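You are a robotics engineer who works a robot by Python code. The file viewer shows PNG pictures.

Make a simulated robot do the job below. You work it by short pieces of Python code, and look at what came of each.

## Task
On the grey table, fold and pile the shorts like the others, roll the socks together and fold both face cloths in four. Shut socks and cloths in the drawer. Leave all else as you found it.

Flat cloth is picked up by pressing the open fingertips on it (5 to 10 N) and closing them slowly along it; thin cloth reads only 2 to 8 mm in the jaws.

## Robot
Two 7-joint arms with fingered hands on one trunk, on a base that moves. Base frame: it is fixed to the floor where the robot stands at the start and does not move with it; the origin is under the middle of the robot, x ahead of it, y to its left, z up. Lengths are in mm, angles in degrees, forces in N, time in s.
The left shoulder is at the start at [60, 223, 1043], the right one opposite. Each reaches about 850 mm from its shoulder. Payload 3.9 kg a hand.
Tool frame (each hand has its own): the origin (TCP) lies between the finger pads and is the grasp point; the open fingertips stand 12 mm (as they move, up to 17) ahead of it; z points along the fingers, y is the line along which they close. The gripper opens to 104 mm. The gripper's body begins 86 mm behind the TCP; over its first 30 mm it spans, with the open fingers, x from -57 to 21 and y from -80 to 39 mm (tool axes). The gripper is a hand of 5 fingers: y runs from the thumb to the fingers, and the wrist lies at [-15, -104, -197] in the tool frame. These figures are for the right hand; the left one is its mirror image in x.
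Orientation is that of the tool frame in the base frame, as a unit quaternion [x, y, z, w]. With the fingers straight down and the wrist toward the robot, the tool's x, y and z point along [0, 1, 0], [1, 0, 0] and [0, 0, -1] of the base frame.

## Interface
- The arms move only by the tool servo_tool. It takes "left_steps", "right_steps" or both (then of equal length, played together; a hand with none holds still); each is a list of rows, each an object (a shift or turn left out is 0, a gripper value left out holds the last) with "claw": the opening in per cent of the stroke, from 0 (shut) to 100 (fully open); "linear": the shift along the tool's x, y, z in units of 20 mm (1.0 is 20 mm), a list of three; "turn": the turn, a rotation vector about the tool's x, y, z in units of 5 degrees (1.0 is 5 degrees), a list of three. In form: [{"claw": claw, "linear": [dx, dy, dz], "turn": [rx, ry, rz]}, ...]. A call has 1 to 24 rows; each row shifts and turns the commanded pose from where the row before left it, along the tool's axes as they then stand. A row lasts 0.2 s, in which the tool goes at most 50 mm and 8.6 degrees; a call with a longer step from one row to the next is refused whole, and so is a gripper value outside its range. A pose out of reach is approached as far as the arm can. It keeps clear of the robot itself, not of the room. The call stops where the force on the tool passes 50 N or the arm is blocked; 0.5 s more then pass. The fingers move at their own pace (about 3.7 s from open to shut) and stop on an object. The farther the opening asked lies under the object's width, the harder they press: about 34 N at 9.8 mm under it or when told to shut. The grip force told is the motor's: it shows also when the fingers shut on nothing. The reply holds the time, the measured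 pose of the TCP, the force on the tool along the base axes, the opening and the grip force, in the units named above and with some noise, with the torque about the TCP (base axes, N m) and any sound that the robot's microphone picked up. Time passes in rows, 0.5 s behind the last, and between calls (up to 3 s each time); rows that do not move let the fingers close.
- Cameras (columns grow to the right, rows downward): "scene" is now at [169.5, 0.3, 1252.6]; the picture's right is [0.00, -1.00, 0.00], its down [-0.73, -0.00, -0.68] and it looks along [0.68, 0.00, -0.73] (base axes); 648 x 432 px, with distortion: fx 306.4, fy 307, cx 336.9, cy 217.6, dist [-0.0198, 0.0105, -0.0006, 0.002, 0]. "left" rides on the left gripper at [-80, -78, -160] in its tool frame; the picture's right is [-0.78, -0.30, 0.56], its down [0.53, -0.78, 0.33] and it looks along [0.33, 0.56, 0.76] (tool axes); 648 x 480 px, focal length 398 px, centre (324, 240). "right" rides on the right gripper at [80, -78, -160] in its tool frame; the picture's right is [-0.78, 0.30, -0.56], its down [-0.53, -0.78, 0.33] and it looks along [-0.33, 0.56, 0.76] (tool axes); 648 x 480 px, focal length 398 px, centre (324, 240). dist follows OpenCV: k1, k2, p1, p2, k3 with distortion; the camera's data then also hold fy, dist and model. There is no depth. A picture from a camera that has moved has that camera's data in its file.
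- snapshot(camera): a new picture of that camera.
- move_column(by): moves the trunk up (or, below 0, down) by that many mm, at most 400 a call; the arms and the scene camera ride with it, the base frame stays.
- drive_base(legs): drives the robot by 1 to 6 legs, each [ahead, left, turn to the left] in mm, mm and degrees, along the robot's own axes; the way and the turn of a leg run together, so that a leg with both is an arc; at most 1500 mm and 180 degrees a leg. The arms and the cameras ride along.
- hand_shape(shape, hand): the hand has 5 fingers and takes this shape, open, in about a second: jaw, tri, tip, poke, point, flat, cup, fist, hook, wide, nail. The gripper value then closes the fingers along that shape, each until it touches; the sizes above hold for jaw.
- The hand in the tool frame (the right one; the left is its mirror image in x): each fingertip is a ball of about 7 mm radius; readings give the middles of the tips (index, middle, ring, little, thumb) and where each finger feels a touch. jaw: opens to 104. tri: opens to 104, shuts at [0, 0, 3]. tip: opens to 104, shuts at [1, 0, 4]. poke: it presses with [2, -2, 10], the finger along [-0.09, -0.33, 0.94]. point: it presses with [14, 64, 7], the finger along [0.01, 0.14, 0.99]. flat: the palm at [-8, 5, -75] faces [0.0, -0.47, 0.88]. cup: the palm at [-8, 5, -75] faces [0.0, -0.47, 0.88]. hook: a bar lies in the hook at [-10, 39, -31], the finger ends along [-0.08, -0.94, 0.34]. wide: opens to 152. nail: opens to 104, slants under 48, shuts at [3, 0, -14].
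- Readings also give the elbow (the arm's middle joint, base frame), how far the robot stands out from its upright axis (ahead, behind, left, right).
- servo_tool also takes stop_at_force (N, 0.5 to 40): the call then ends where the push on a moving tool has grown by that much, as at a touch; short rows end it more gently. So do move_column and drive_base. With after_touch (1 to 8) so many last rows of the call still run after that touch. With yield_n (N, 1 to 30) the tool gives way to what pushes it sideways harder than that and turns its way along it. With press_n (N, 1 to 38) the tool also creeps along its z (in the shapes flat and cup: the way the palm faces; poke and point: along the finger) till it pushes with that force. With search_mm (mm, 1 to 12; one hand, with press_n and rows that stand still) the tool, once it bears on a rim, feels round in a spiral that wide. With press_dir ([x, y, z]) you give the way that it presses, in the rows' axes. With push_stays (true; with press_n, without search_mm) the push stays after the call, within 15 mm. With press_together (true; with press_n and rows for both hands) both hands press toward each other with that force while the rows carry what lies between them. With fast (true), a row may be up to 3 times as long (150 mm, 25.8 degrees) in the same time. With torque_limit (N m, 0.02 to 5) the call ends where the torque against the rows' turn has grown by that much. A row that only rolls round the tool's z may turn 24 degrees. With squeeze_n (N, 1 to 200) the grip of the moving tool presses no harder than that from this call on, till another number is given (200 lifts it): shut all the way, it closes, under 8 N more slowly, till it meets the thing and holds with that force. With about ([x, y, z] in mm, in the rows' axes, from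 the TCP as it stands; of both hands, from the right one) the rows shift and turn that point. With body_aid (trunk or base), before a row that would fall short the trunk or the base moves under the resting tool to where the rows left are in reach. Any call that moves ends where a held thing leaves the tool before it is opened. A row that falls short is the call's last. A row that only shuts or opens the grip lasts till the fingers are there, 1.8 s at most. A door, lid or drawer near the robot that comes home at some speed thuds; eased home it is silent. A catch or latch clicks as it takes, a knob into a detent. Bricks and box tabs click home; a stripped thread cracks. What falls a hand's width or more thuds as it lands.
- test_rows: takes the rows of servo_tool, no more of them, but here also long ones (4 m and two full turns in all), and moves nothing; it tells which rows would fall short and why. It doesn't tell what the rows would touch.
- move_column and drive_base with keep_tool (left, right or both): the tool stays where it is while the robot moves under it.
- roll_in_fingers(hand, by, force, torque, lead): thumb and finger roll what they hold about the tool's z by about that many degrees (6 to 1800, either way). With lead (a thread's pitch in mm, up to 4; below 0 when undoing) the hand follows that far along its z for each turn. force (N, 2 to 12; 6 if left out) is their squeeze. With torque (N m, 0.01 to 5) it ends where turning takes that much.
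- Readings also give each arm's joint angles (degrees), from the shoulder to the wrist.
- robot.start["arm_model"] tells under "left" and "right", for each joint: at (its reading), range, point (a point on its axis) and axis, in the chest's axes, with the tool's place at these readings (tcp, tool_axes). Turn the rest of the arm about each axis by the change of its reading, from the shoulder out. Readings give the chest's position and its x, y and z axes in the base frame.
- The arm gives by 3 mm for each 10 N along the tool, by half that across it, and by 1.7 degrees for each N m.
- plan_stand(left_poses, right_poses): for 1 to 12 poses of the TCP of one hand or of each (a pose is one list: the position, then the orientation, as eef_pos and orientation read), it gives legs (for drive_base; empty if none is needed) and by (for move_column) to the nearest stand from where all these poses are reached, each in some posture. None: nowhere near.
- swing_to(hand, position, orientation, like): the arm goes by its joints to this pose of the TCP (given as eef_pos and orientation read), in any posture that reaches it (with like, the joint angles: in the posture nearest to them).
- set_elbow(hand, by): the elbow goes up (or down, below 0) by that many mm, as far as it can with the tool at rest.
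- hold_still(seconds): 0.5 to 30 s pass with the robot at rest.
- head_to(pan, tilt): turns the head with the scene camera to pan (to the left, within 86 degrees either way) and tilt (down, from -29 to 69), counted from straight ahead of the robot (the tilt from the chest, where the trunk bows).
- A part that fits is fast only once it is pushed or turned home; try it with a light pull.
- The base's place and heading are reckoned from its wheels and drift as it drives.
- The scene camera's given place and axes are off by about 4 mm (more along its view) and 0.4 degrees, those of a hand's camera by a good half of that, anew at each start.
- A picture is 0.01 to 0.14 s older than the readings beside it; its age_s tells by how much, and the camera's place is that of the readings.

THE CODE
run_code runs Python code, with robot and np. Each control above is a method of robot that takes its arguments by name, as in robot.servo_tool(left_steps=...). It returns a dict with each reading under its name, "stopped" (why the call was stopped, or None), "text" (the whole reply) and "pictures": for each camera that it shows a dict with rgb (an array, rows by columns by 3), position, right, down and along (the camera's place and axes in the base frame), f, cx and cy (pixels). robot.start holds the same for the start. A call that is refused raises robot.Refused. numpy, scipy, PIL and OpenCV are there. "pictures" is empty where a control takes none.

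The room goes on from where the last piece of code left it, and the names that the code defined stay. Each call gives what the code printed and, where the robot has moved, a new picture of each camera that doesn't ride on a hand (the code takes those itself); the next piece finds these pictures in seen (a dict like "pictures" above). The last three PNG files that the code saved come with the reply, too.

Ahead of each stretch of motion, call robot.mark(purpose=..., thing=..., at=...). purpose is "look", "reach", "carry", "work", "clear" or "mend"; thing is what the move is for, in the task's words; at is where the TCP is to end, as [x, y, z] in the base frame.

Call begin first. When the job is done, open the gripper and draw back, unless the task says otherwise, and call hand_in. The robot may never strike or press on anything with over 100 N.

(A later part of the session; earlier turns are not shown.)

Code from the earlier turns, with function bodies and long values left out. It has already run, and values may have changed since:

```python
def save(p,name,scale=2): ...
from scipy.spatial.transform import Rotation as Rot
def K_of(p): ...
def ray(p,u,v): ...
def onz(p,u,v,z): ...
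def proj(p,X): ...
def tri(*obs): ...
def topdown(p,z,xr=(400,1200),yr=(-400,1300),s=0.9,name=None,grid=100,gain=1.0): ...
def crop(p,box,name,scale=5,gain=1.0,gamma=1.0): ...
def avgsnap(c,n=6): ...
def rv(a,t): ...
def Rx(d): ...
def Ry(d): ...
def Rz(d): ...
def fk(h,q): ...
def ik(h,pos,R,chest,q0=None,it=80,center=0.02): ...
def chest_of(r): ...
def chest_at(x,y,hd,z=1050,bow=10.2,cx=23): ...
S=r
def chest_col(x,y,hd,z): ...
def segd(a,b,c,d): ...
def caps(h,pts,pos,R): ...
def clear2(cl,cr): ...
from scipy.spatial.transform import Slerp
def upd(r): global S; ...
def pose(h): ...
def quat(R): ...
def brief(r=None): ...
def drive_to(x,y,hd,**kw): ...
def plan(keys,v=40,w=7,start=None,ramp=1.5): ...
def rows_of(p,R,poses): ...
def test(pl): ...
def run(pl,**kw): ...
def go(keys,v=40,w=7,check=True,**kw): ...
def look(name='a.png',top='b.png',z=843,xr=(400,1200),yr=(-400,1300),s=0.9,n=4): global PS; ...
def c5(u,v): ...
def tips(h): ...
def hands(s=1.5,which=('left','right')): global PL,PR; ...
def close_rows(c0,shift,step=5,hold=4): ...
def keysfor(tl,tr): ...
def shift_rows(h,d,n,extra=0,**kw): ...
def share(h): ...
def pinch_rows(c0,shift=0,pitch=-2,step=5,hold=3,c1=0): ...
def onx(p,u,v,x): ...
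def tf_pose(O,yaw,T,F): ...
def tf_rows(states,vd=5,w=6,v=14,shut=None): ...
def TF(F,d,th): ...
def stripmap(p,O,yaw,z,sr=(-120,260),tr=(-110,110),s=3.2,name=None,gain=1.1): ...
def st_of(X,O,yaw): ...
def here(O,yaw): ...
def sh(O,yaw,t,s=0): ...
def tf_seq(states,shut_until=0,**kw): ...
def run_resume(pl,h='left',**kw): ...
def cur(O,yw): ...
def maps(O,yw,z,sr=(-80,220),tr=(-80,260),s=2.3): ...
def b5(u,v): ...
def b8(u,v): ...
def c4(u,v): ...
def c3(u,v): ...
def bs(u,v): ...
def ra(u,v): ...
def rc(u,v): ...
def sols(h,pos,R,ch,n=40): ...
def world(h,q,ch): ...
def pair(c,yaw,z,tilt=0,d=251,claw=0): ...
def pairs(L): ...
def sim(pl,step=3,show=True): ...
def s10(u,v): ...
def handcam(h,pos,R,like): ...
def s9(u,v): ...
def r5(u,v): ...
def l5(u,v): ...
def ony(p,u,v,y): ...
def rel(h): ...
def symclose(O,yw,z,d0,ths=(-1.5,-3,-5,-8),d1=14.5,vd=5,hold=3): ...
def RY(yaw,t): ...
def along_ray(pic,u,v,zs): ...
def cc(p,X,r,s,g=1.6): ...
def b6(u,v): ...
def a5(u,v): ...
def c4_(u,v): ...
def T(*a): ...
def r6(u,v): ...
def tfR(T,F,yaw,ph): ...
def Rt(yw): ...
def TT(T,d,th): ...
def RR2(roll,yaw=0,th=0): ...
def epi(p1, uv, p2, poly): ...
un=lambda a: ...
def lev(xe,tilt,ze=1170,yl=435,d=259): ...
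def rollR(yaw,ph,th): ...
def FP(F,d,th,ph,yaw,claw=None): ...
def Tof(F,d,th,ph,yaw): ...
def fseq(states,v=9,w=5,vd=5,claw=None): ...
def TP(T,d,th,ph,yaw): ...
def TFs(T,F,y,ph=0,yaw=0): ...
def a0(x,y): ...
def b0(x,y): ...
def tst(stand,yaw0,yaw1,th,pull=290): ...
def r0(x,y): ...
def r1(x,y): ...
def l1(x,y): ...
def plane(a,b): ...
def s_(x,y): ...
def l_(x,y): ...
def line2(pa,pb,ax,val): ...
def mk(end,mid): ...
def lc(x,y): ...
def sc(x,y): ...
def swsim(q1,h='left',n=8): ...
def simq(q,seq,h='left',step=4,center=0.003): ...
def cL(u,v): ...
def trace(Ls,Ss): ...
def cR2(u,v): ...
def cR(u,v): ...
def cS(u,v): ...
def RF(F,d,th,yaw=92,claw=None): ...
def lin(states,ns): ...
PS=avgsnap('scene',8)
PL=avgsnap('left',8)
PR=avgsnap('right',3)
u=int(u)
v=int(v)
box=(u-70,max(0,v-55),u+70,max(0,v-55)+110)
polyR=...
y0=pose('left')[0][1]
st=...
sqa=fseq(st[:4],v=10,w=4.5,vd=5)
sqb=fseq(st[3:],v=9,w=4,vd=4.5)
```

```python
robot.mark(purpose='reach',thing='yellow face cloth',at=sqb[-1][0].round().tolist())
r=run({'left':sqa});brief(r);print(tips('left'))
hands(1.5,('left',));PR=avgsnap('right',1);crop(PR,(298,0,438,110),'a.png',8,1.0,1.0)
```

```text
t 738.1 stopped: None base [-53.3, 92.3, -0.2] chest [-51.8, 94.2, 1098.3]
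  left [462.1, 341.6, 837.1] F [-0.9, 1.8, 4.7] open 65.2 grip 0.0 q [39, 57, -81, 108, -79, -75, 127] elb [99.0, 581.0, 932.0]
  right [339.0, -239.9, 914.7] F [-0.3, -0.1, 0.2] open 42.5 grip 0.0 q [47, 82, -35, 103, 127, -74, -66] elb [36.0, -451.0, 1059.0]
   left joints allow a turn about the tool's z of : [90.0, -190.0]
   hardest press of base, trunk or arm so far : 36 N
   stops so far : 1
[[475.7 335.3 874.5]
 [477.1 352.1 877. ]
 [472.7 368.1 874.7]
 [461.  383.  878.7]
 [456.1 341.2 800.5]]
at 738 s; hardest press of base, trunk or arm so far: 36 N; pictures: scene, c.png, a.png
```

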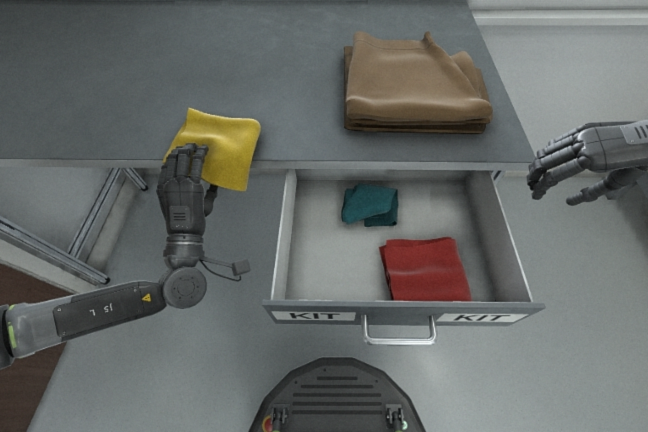

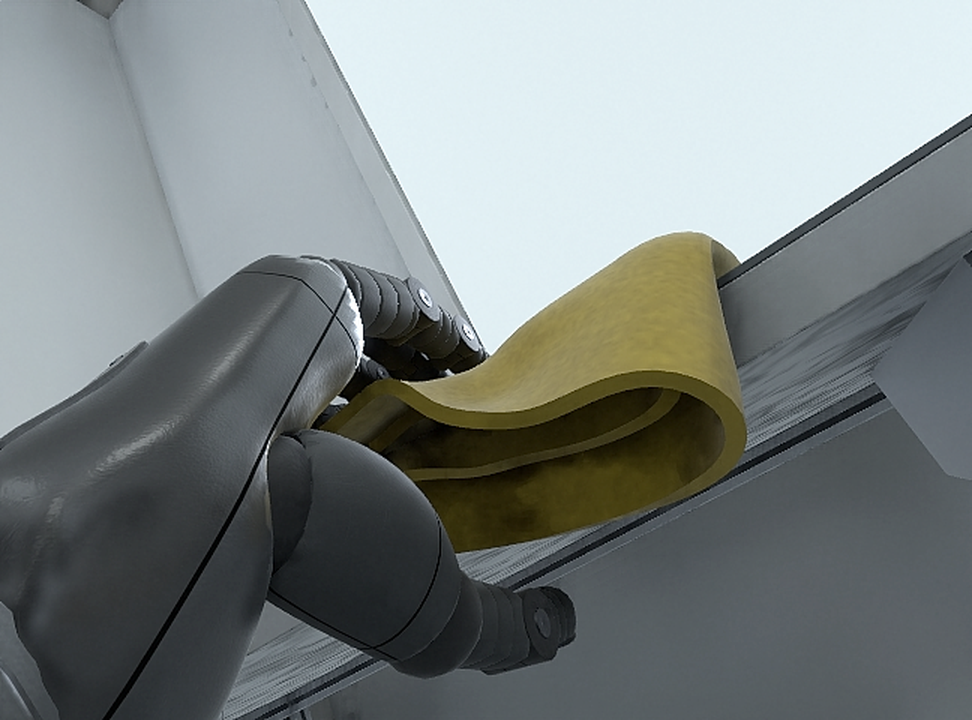

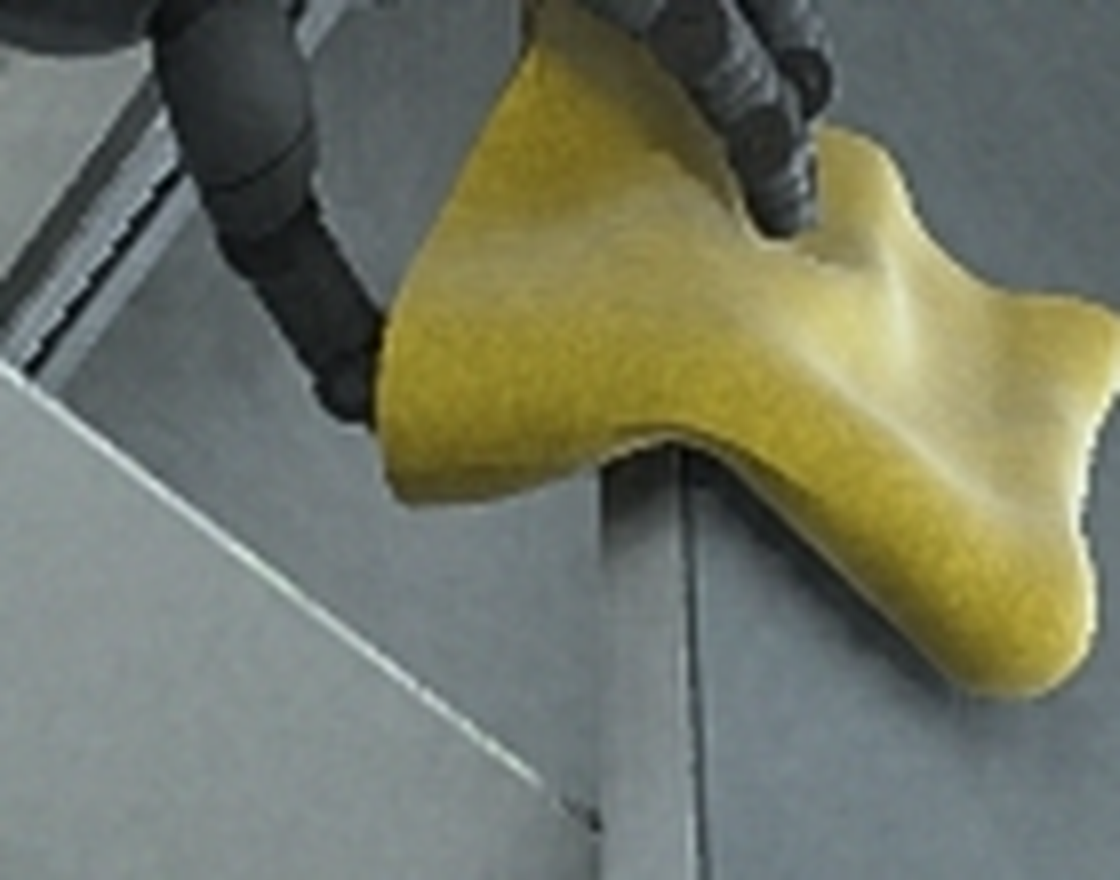

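```python
for a in [(458,551),(520,541),(600,523),(680,497),(735,455),(430,472),(520,462),(440,415),(520,417)]:
    print(a,[onx(PL,a[0]/1.5,a[1]/1.5,x).round().tolist() for x in (420,430,440,450,460)])
crop(PL,(230,230,420,460),'a.png',5,2.2,0.8)
print(proj(PL,tips('left')[[0,4]]))
```

```text
(458, 551) [[420.0, 343.0, 816.0], [430.0, 349.0, 817.0], [440.0, 355.0, 818.0], [450.0, 361.0, 820.0], [460.0, 367.0, 821.0]]
(520, 541) [[420.0, 326.0, 811.0], [430.0, 331.0, 812.0], [440.0, 336.0, 813.0], [450.0, 340.0, 813.0], [460.0, 345.0, 814.0]]
(600, 523) [[420.0, 306.0, 806.0], [430.0, 310.0, 807.0], [440.0, 313.0, 807.0], [450.0, 316.0, 807.0], [460.0, 320.0, 808.0]]
(680, 497) [[420.0, 288.0, 803.0], [430.0, 290.0, 803.0], [440.0, 292.0, 804.0], [450.0, 294.0, 804.0], [460.0, 296.0, 804.0]]
(735, 455) [[420.0, 274.0, 806.0], [430.0, 275.0, 806.0], [440.0, 276.0, 806.0], [450.0, 276.0, 807.0], [460.0, 277.0, 807.0]]
(430, 472) [[420.0, 341.0, 837.0], [430.0, 347.0, 840.0], [440.0, 353.0, 843.0], [450.0, 358.0, 845.0], [460.0, 364.0, 848.0]]
(520, 462) [[420.0, 317.0, 827.0], [430.0, 321.0, 829.0], [440.0, 325.0, 831.0], [450.0, 329.0, 833.0], [460.0, 333.0, 835.0]]
(440, 415) [[420.0, 331.0, 849.0], [430.0, 336.0, 852.0], [440.0, 341.0, 856.0], [450.0, 347.0, 859.0], [460.0, 352.0, 863.0]]
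(520, 417) [[420.0, 312.0, 837.0], [430.0, 315.0, 839.0], [440.0, 319.0, 842.0], [450.0, 323.0, 845.0], [460.0, 326.0, 847.0]]
[[322.74691662 244.01840113]
 [364.05163139 387.11874967]]
at 738 s; hardest press of base, trunk or arm so far: 36 N; pictures: a.png
```

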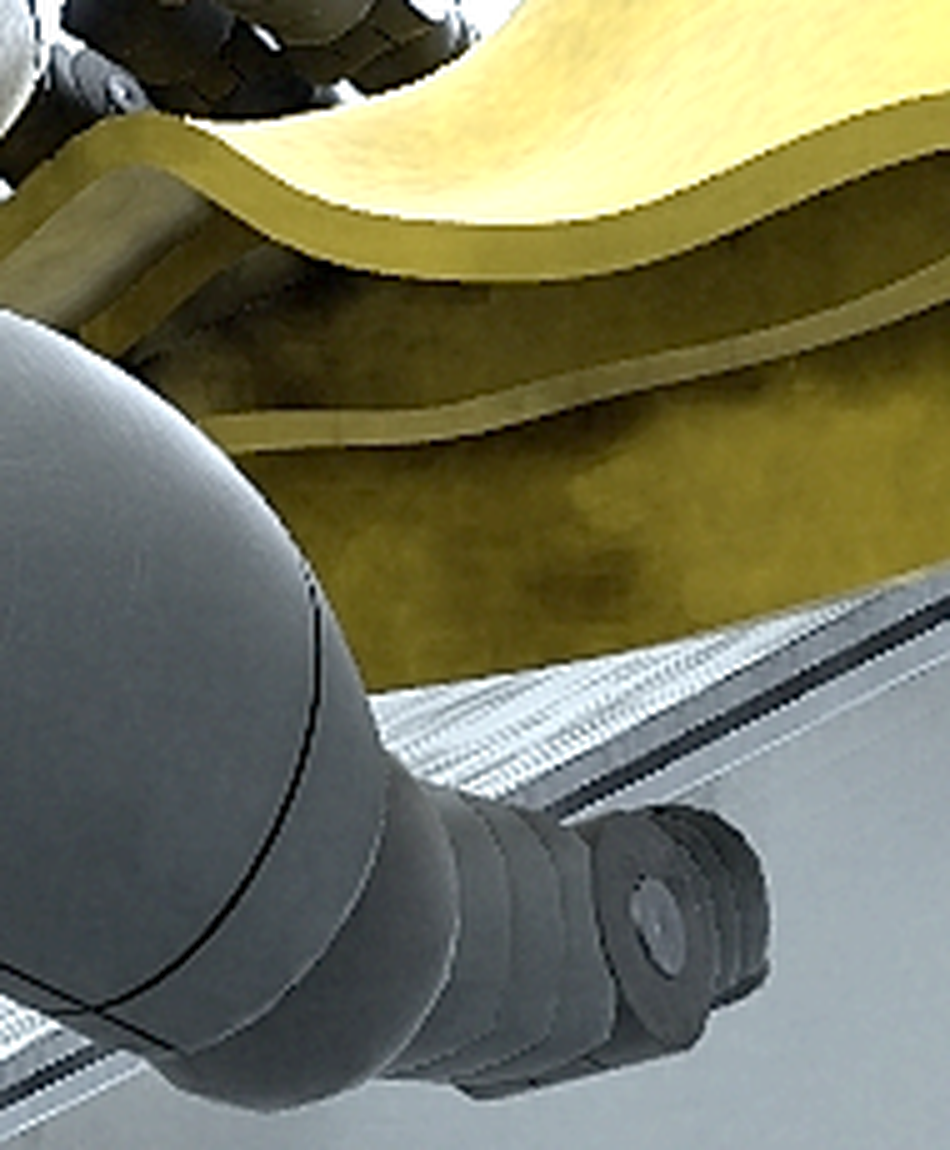

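```python
y1=342
st=[TFs((455,796),(476,877),y1),TFs((475,798),(485,881),y1),TFs((474,808),(484,881),y1),TFs((456,818),(477,880),y1),TFs((450,832),(473,878),y1),TFs((450,845),(471,878),y1),TFs((451.5,857),(469,878),y1)]
for s in st: print(np.round(s[1:3]))
sq=fseq(st,v=8,w=4,vd=4.5)
print(len(sq),test({'left':sq}))
q=simq(S['left_joint angles'],sq,'left',2)
print([round(s[2]) for s in sq])
```

```text
[ 84. -75.]
[ 84. -83.]
[ 74. -82.]
[ 65. -71.]
[ 51. -63.]
[ 39. -58.]
[ 27. -50.]
17 every row is in reach
   0 [469, 342, 839] e0 [39, 54, -80, 104, -83, -77, 129] elb [102, 571, 922] wr [256, 357, 772]
   2 [476, 342, 842] e0 [38, 52, -78, 100, -87, -77, 132] elb [104, 564, 913] wr [267, 357, 763]
   4 [476, 342, 845] e0 [37, 53, -76, 101, -86, -76, 131] elb [100, 566, 913] wr [266, 357, 768]
   6 [467, 342, 848] e0 [35, 57, -74, 109, -78, -71, 125] elb [88, 580, 926] wr [249, 357, 799]
   8 [461, 342, 852] e0 [35, 60, -71, 116, -70, -67, 119] elb [80, 590, 938] wr [240, 357, 827]
   10 [458, 342, 857] e0 [35, 62, -69, 120, -62, -64, 114] elb [76, 596, 948] wr [235, 357, 851]
   12 [458, 342, 861] e0 [35, 63, -67, 123, -55, -63, 109] elb [75, 601, 955] wr [235, 357, 871]
   14 [457, 342, 866] e0 [37, 64, -66, 126, -46, -61, 104] elb [75, 604, 963] wr [236, 357, 893]
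   16 [458, 342, 870] e0 [39, 66, -64, 128, -36, -60, 98] elb [77, 607, 971] wr [239, 357, 916]
[66, 66, 63, 60, 57, 54, 52, 49, 45, 40, 36, 32, 28, 24, 20, 16, 12]
at 738 s; hardest press of base, trunk or arm so far: 36 N; pictures: scene
```

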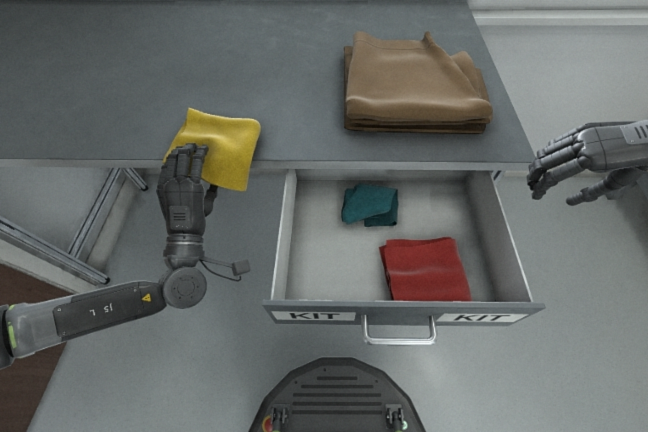

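```python
r=run({'left':sq[:11]},squeeze_n=18);brief(r);print(tips('left'))
PL=avgsnap('left',1);crop(PL,(200,130,540,460),'c.png',3.5,1.7,0.8);PR=avgsnap('right',1);crop(PR,(298,0,438,110),'a.png',8,1.0,1.0)
```

```text
t 741.2 stopped: None base [-53.3, 92.3, -0.2] chest [-51.7, 94.0, 1097.4]
  left [458.8, 342.4, 857.6] F [-1.1, 0.6, 5.3] open 27.7 grip 2.8 q [43, 63, -79, 121, -60, -68, 116] elb [92.0, 601.0, 964.0]
  right [338.8, -240.1, 914.6] F [-0.2, -0.1, 0.0] open 42.5 grip 0.0 q [47, 82, -35, 103, 127, -74, -66] elb [36.0, -451.0, 1058.0]
   left joints allow a turn about the tool's z of : [80.0, -170.0]
   hardest press of base, trunk or arm so far : 36 N
   stops so far : 1
[[470.3 336.9 874.3]
 [471.4 353.3 876.1]
 [468.4 370.4 874.1]
 [457.4 385.  879.9]
 [453.5 342.1 844.2]]
at 742 s; hardest press of base, trunk or arm so far: 36 N; pictures: scene, c.png, a.png
```

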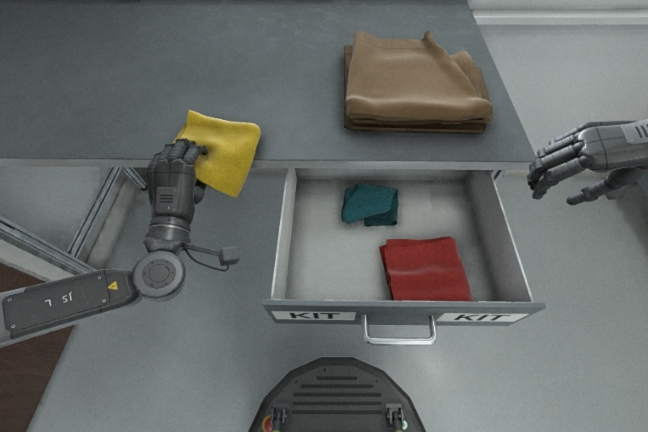

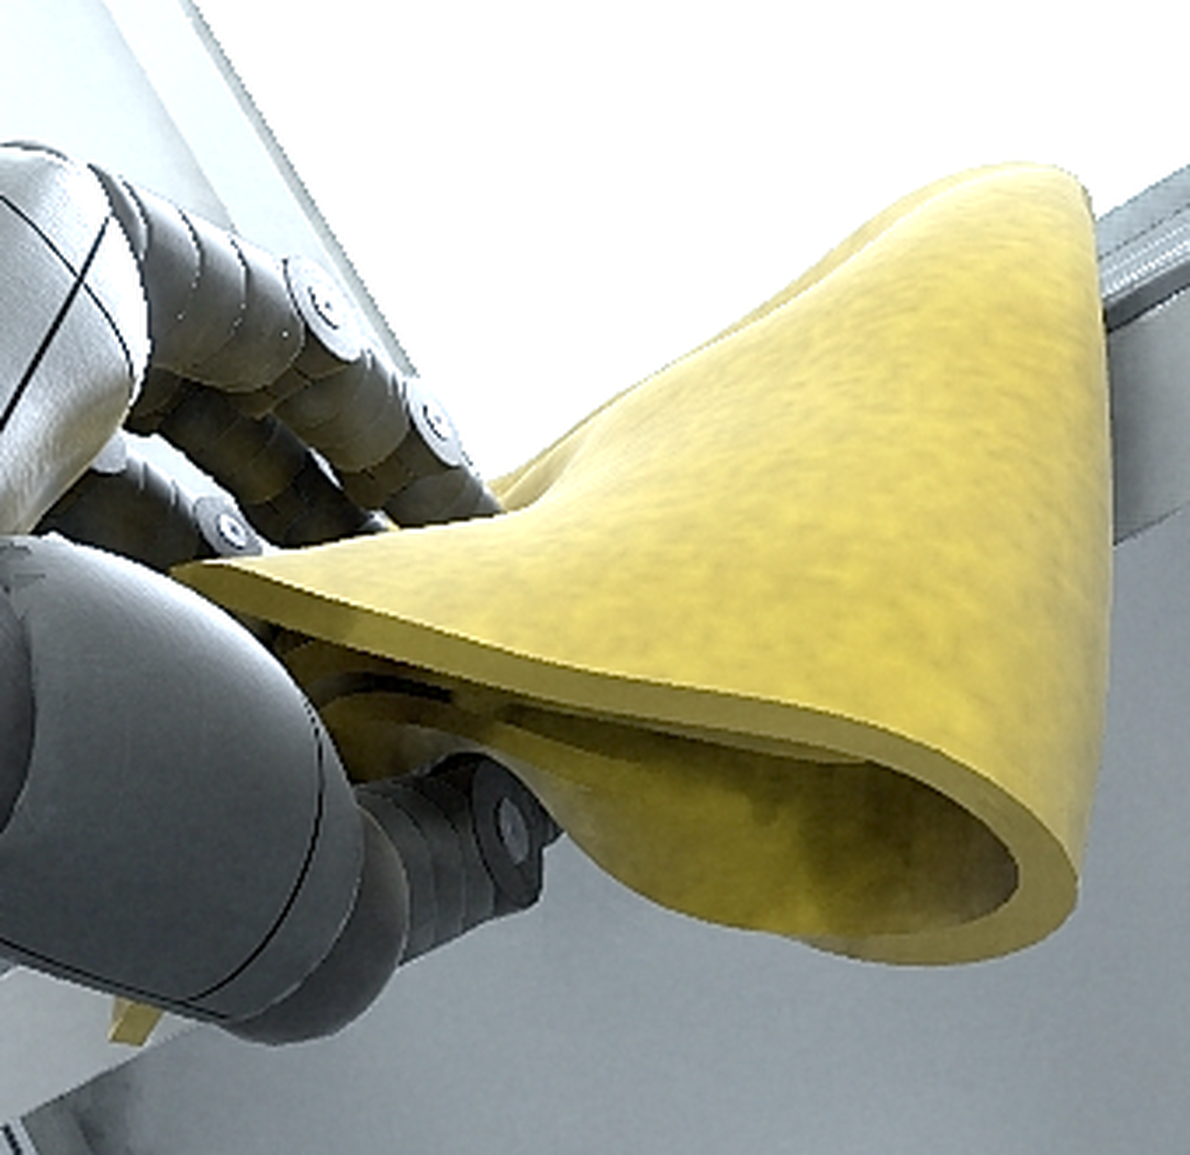

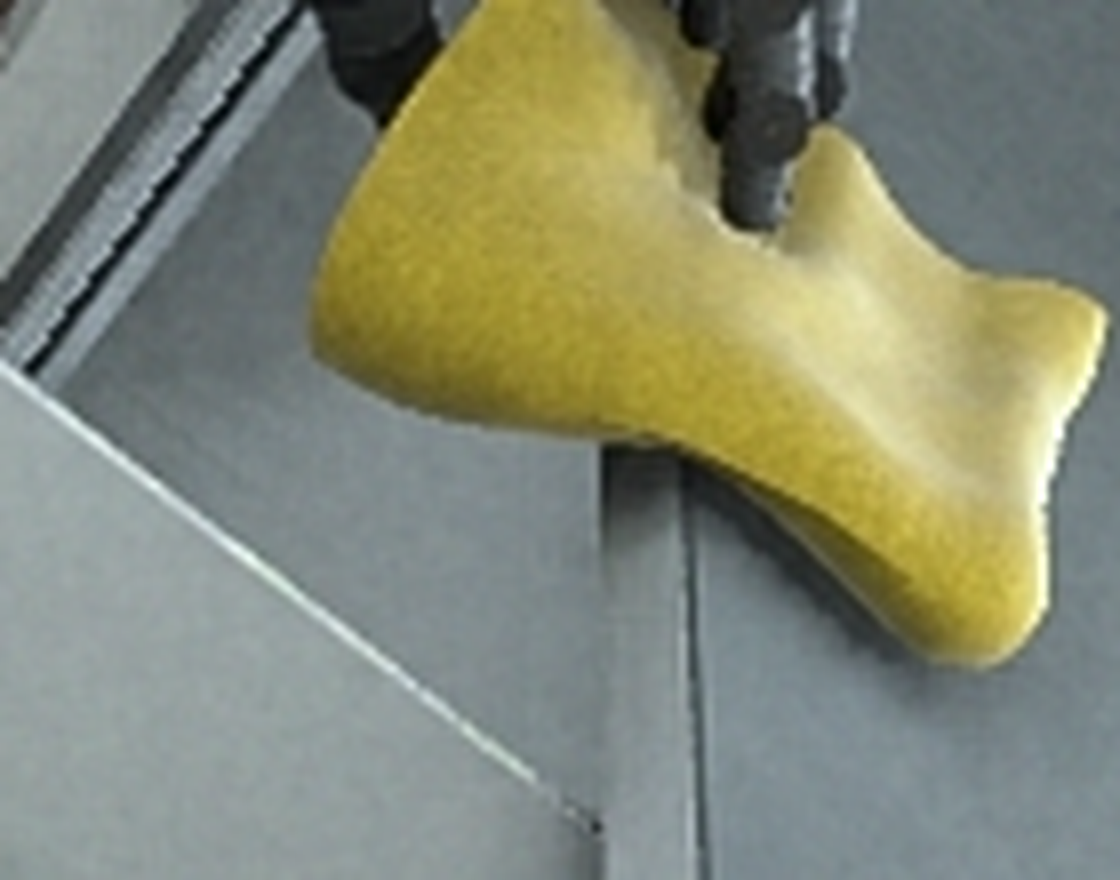

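```python
p0,R0=pose('left')
Rf=RY(0,-52);pf=np.array([456.5,342,872.])
sq=[]
for k,c in zip((1,2,3,4),(26,22,16,8)):
    f=k/4;sq.append((p0+(pf-p0)*f,Slerp([0,1],Rot.from_matrix([R0,Rf]))(f).as_matrix(),c))
sq+=[(pf,Rf,0)]*2
r=run({'left':sq},squeeze_n=20);brief(r);print(tips('left'))
PL=avgsnap('left',1);crop(PL,(200,130,540,460),'c.png',3.5,1.7,0.8);PR=avgsnap('right',1);crop(PR,(298,0,438,110),'a.png',8,1.0,1.0)
```

```text
t 744.2 stopped: None base [-53.3, 92.3, -0.2] chest [-51.5, 94.3, 1097.4]
  left [457.2, 341.5, 869.7] F [-1.6, 0.6, 4.0] open 12.2 grip 19.9 q [48, 67, -76, 128, -40, -64, 104] elb [92.0, 611.0, 987.0]
  right [338.9, -239.9, 914.7] F [-0.1, -0.2, 0.2] open 42.5 grip 0.0 q [47, 82, -35, 103, 127, -74, -66] elb [36.0, -451.0, 1059.0]
   left_mean force : [-1.09, 0.51, 3.28]
   right_mean force : [-0.25, -0.08, 0.02]
   left joints allow a turn about the tool's z of : [70.0, -130.0]
   hardest press of base, trunk or arm so far : 36 N
   stops so far : 1
[[469.1 335.4 880.1]
 [469.9 352.8 879.9]
 [464.9 369.3 877.6]
 [454.3 382.9 886. ]
 [454.  340.  864.2]]
at 744 s; hardest press of base, trunk or arm so far: 36 N; pictures: scene, c.png, a.png
```

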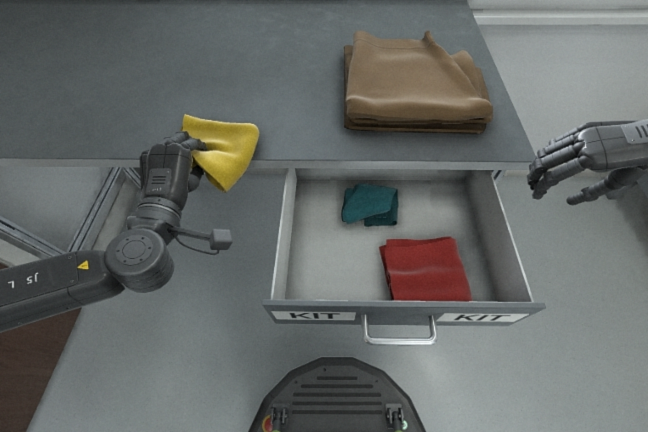

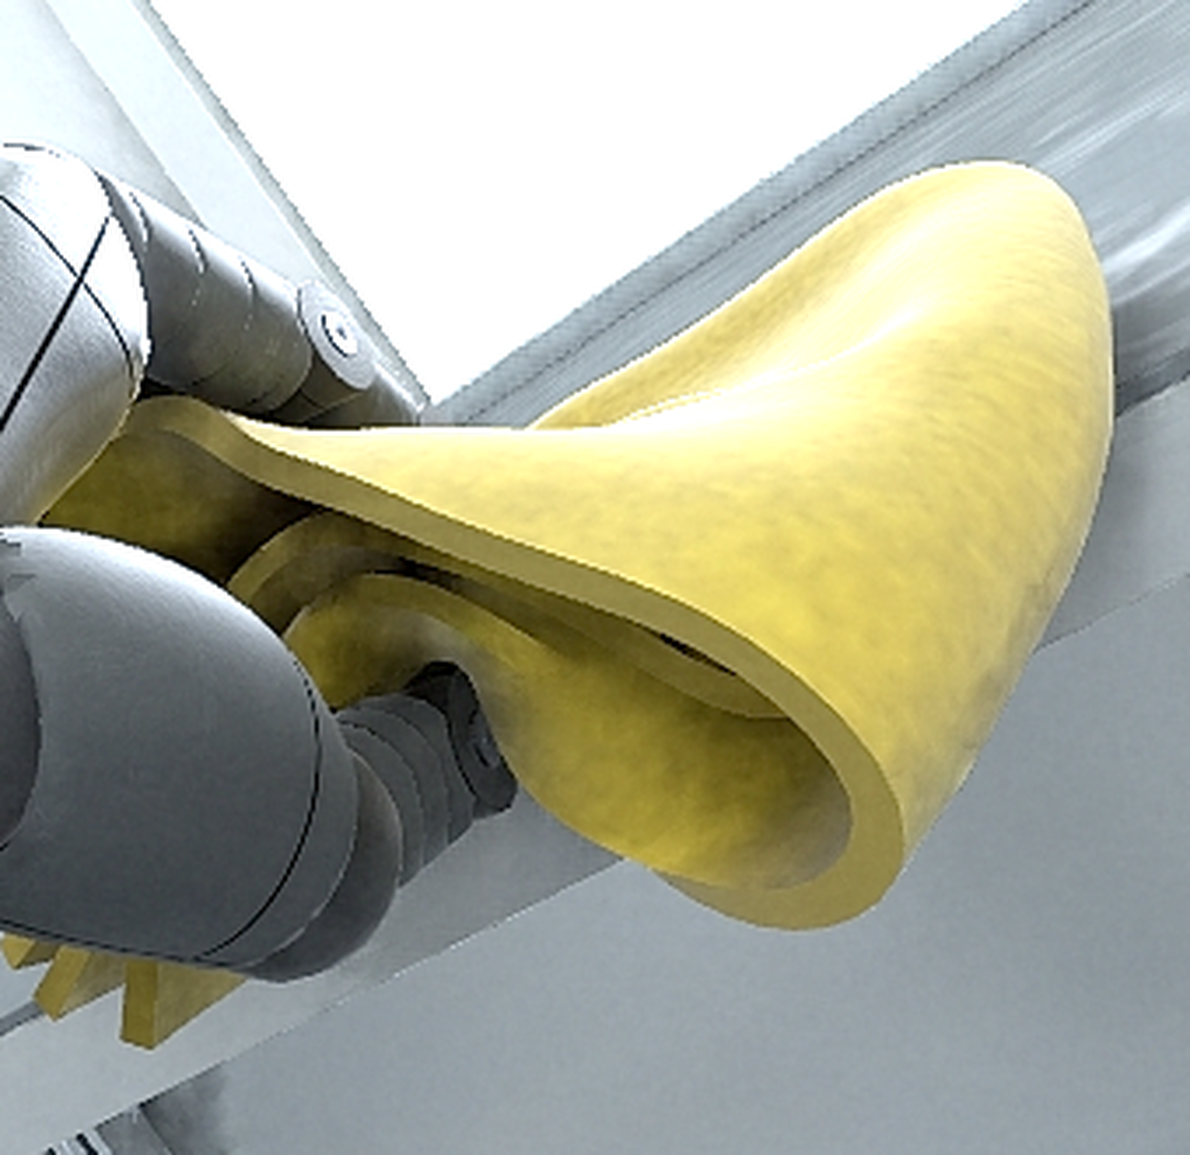

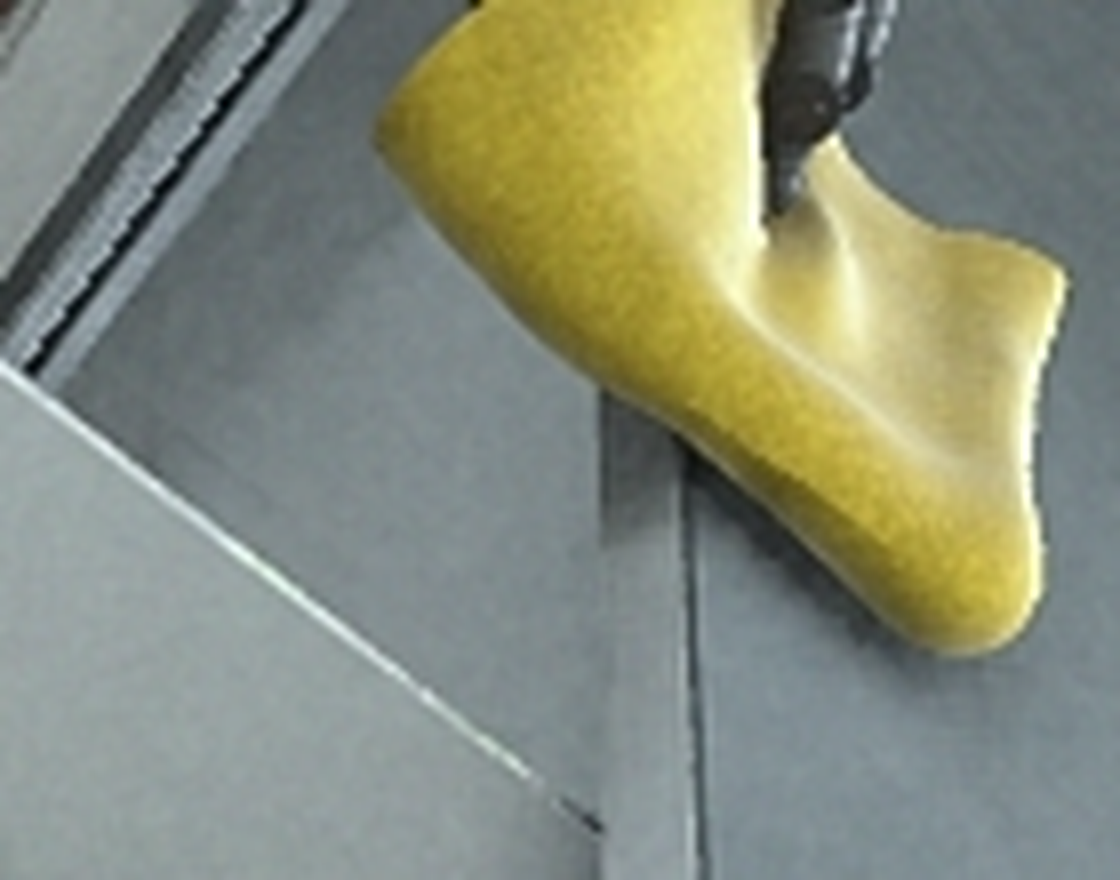

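```python
K={'left':[((474,340,915),RY(0,-39),0),((497,335,968),RY(-2,-24),0),((484,300,1010),RY(-18,-11),0),((402,208,1003),RY(-58,-2),0),((324,128,945),RY(-88,6),0)]}
pl=plan(K,[13,15,18,22,20],5.5,ramp=2.5);t=test(pl);print(len(pl['left']),t);sim(pl,3)
PLN=pl
if not isinstance(t,dict):
    robot.mark(purpose='carry',thing='yellow face cloth',at=[324,128,945])
    r=run({'left':PLN['left'][:13]});brief(r)
    look('a.png',None,n=1);hands(1.5)
```

```text
28 every row is in reach
0 l e0 q[48, 67, -76, 128, -38, -64, 102] elb[91, 610, 988] wr[239, 355, 914] gap 330
3 l e0 q[57, 68, -71, 131, -13, -62, 89] elb[102, 613, 1009] wr[259, 355, 979] gap 330
6 l e0 q[70, 66, -68, 128, 17, -63, 73] elb[127, 608, 1033] wr[296, 356, 1055] gap 330
9 l e0 q[82, 62, -65, 120, 45, -67, 54] elb[154, 598, 1060] wr[332, 362, 1131] gap 330
12 l e0 q[90, 57, -65, 113, 67, -71, 37] elb[181, 582, 1081] wr[356, 357, 1184] gap 330
15 l e0 q[91, 55, -64, 112, 78, -70, 22] elb[190, 575, 1083] wr[358, 347, 1192] gap 330
18 l e0 q[92, 52, -64, 113, 88, -71, 11] elb[205, 562, 1085] wr[355, 324, 1196] gap 330
21 l e0 q[92, 46, -66, 114, 95, -74, 1] elb[228, 540, 1084] wr[352, 285, 1192] gap 330
24 l e0 q[91, 40, -69, 115, 97, -75, -5] elb[250, 513, 1077] wr[343, 240, 1170] gap 302
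27 l e0 q[90, 36, -72, 116, 97, -75, -9] elb[263, 494, 1071] wr[336, 212, 1152] gap 279
t 747.8 stopped: None base [-53.3, 92.3, -0.2] chest [-50.8, 94.1, 1097.9]
  left [483.3, 297.6, 1009.7] F [-1.1, 0.0, 0.2] open 12.2 grip 20.5 q [92, 58, -67, 114, 67, -69, 37] elb [179.0, 585.0, 1087.0]
  right [339.7, -240.0, 914.3] F [-0.1, -0.1, 0.2] open 42.5 grip 0.1 q [47, 82, -35, 103, 127, -74, -66] elb [36.0, -451.0, 1059.0]
   left joints allow a turn about the tool's z of : [190.0, -160.0]
   hardest press of base, trunk or arm so far : 36 N
   stops so far : 1
at 748 s; hardest press of base, trunk or arm so far: 36 N; pictures: scene, a.png, c.png
```

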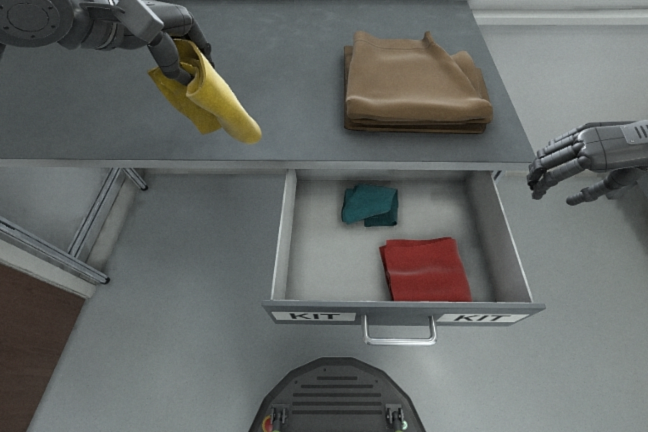

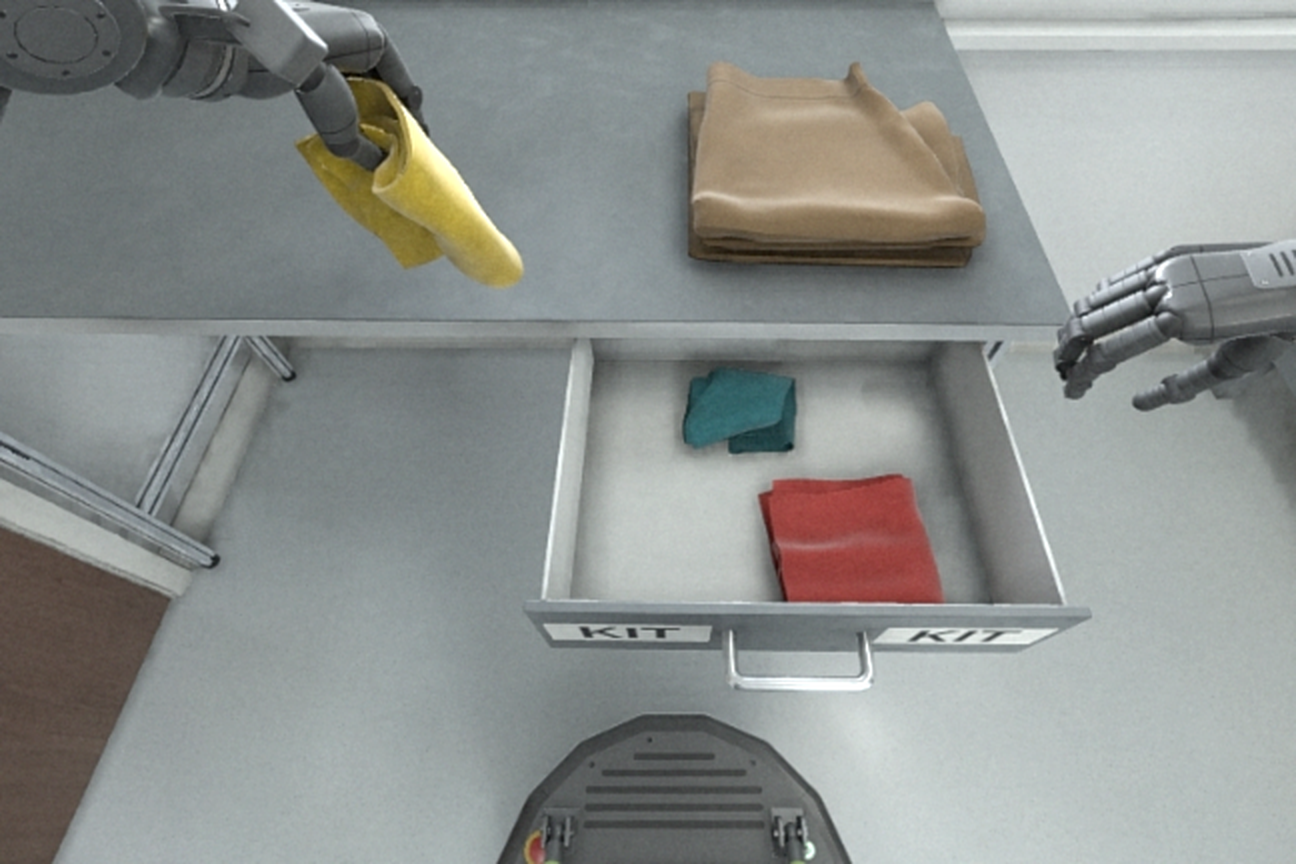

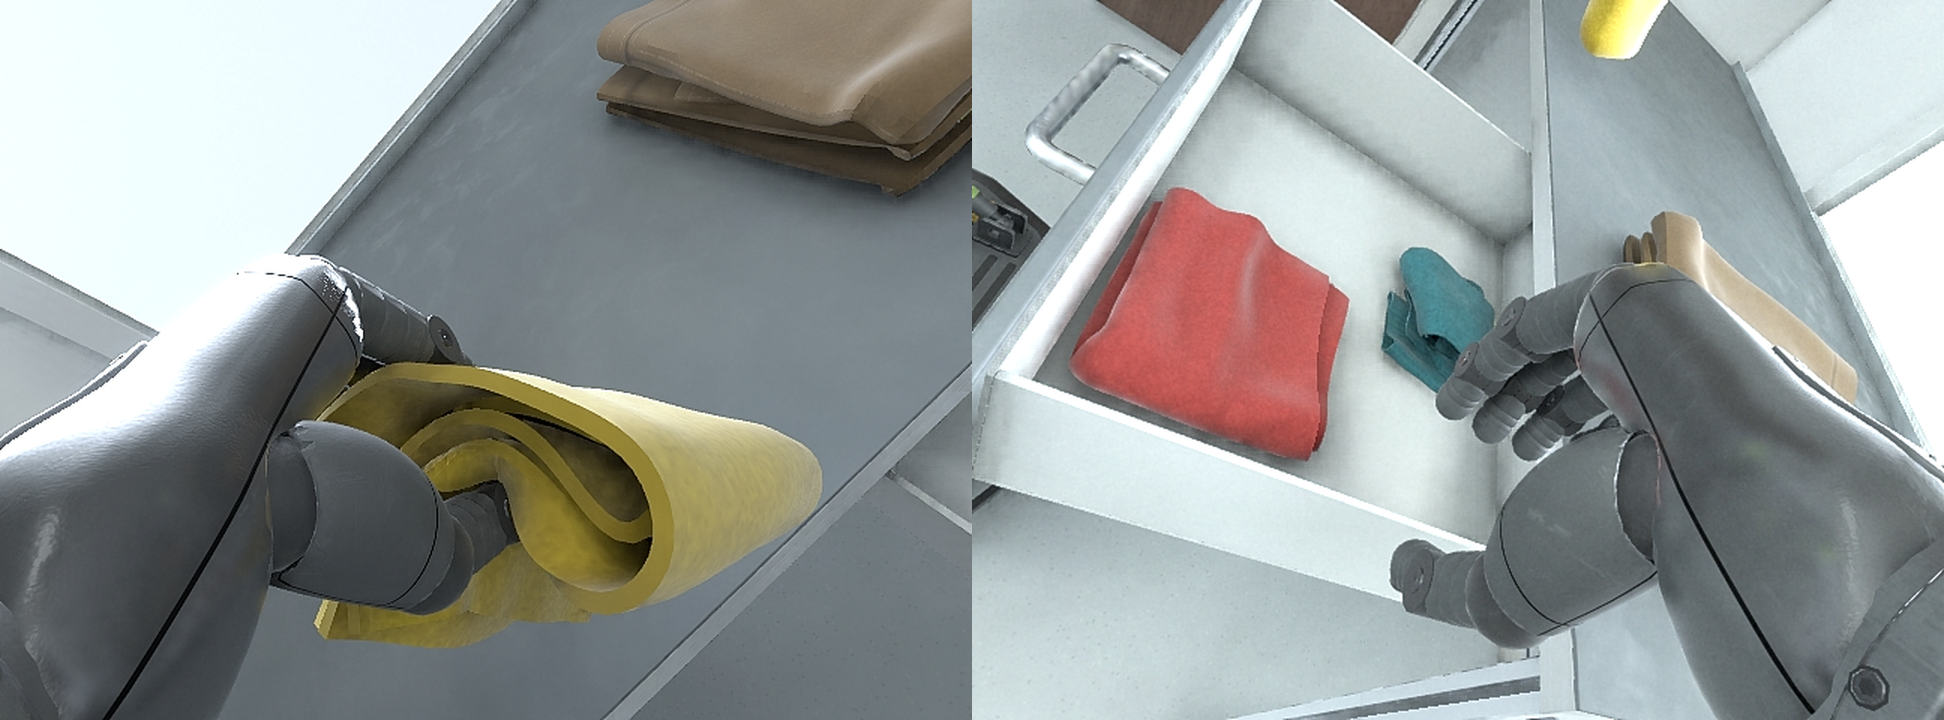

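```python
pl=plan({'left':[((402,208,1003),RY(-58,-2),0),((324,128,945),RY(-88,6),0)]},[22,20],6,ramp=2.5);t=test(pl);print(len(pl['left']),t)
if not isinstance(t,dict):
    r=run(pl);brief(r)
    look('a.png',None,n=1);hands(1.5)
```

```text
16 every row is in reach
t 751.5 stopped: None base [-53.3, 92.3, -0.2] chest [-50.6, 93.4, 1097.8]
  left [322.7, 127.8, 945.7] F [-0.6, -0.3, -0.5] open 11.9 grip 19.4 q [89, 36, -70, 117, 96, -76, -8] elb [264.0, 496.0, 1067.0]
  right [339.8, -240.3, 914.2] F [-0.5, -0.2, 0.3] open 42.5 grip 0.0 q [47, 82, -35, 104, 127, -74, -66] elb [36.0, -451.0, 1059.0]
   left joints allow a turn about the tool's z of : [170.0, -190.0]
   hardest press of base, trunk or arm so far : 36 N
   stops so far : 1
at 752 s; hardest press of base, trunk or arm so far: 36 N; pictures: scene, a.png, c.png
```

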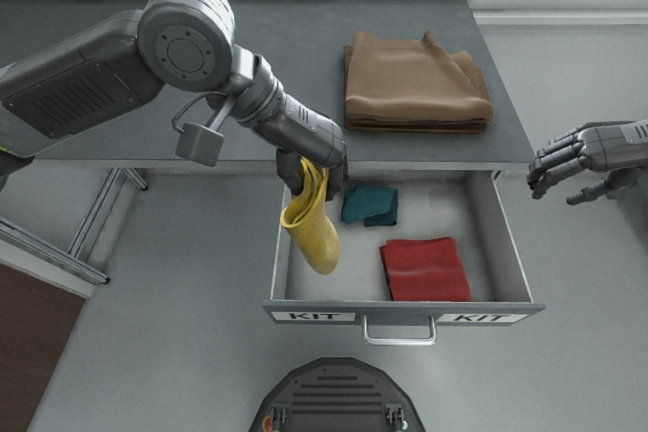

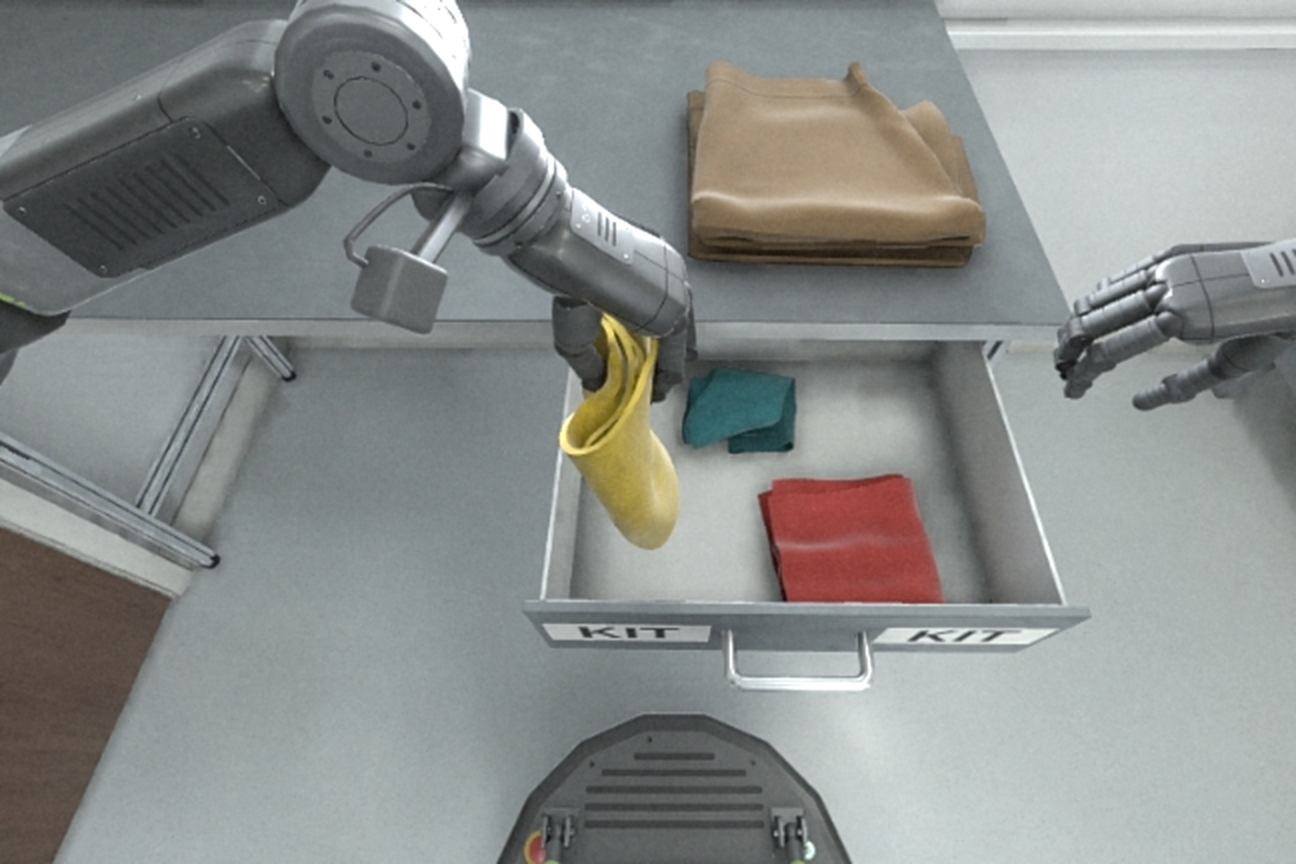

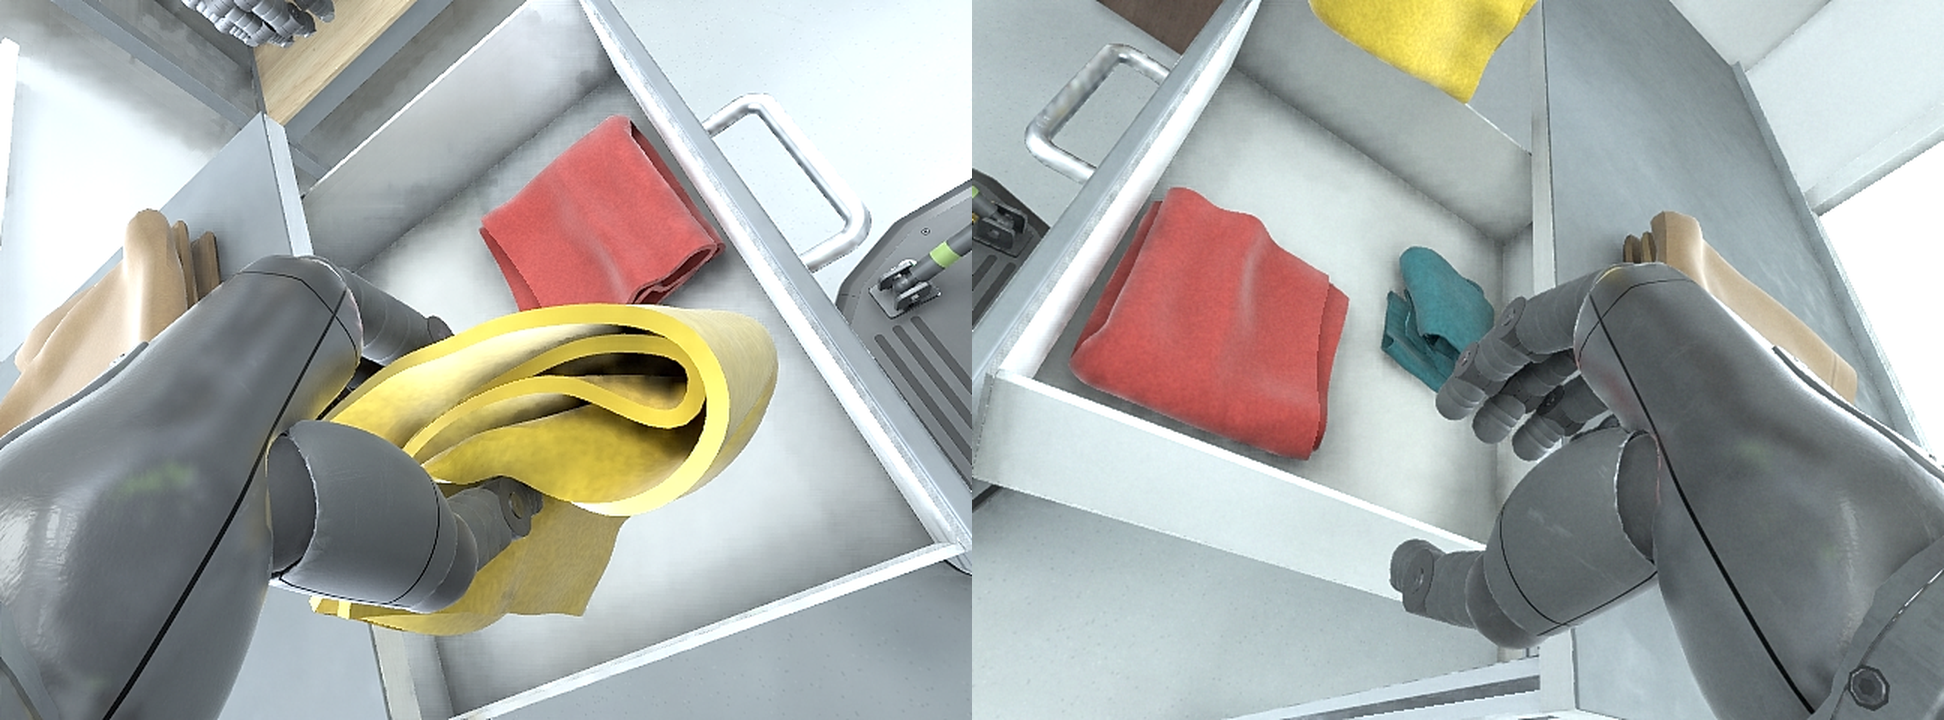

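```python
print('fold bottom',tri((PS,652/2,546/2),(PL,772/1.5,350/1.5)))
print('fold top',tri((PS,563/2,440/2),(PL,700/1.5,470/1.5)))
print('loose bottom',tri((PR,(1466-972)/1.5,101/1.5),(PL,583/1.5,613/1.5)))
print('fold bottom via right',epi(PS,(652/2,546/2),PR,[((1310-972)/1.5,0),((1325-972)/1.5,22/1.5),((1370-972)/1.5,42/1.5)]))
print(tips('left'))
print('red edge',onz(PS,381,247,718).round(),onz(PS,392,299,725).round(),'socks',onz(PS,346,224,735).round(),onz(PS,366,226,718).round())
print('wall',onz(PS,286,298,714).round(),onz(PS,295,190,714).round())
```

```text
fold bottom (array([231.8, 109.7, 864.7]), [1.9, 1.9])
fold top (array([261.7, 159.9, 967.9]), [0.0, 0.0])
loose bottom (array([378.4, 167.8, 823.4]), [13.0, 13.0])
fold bottom via right (array([241.9, 109.2, 842.2]), np.float64(4.63))
[[317.1 114.2 939.9]
 [333.7 114.9 941.4]
 [351.1 120.3 943.3]
 [365.  118.8 956.7]
 [316.4 133.5 945. ]]
red edge [346.   1. 718.] [236. -10. 725.] socks [392.  73. 735.] [396.  29. 718.]
wall [242. 189. 714.] [496. 189. 714.]
at 752 s; hardest press of base, trunk or arm so far: 36 N; pictures: none, as the robot has not moved
```

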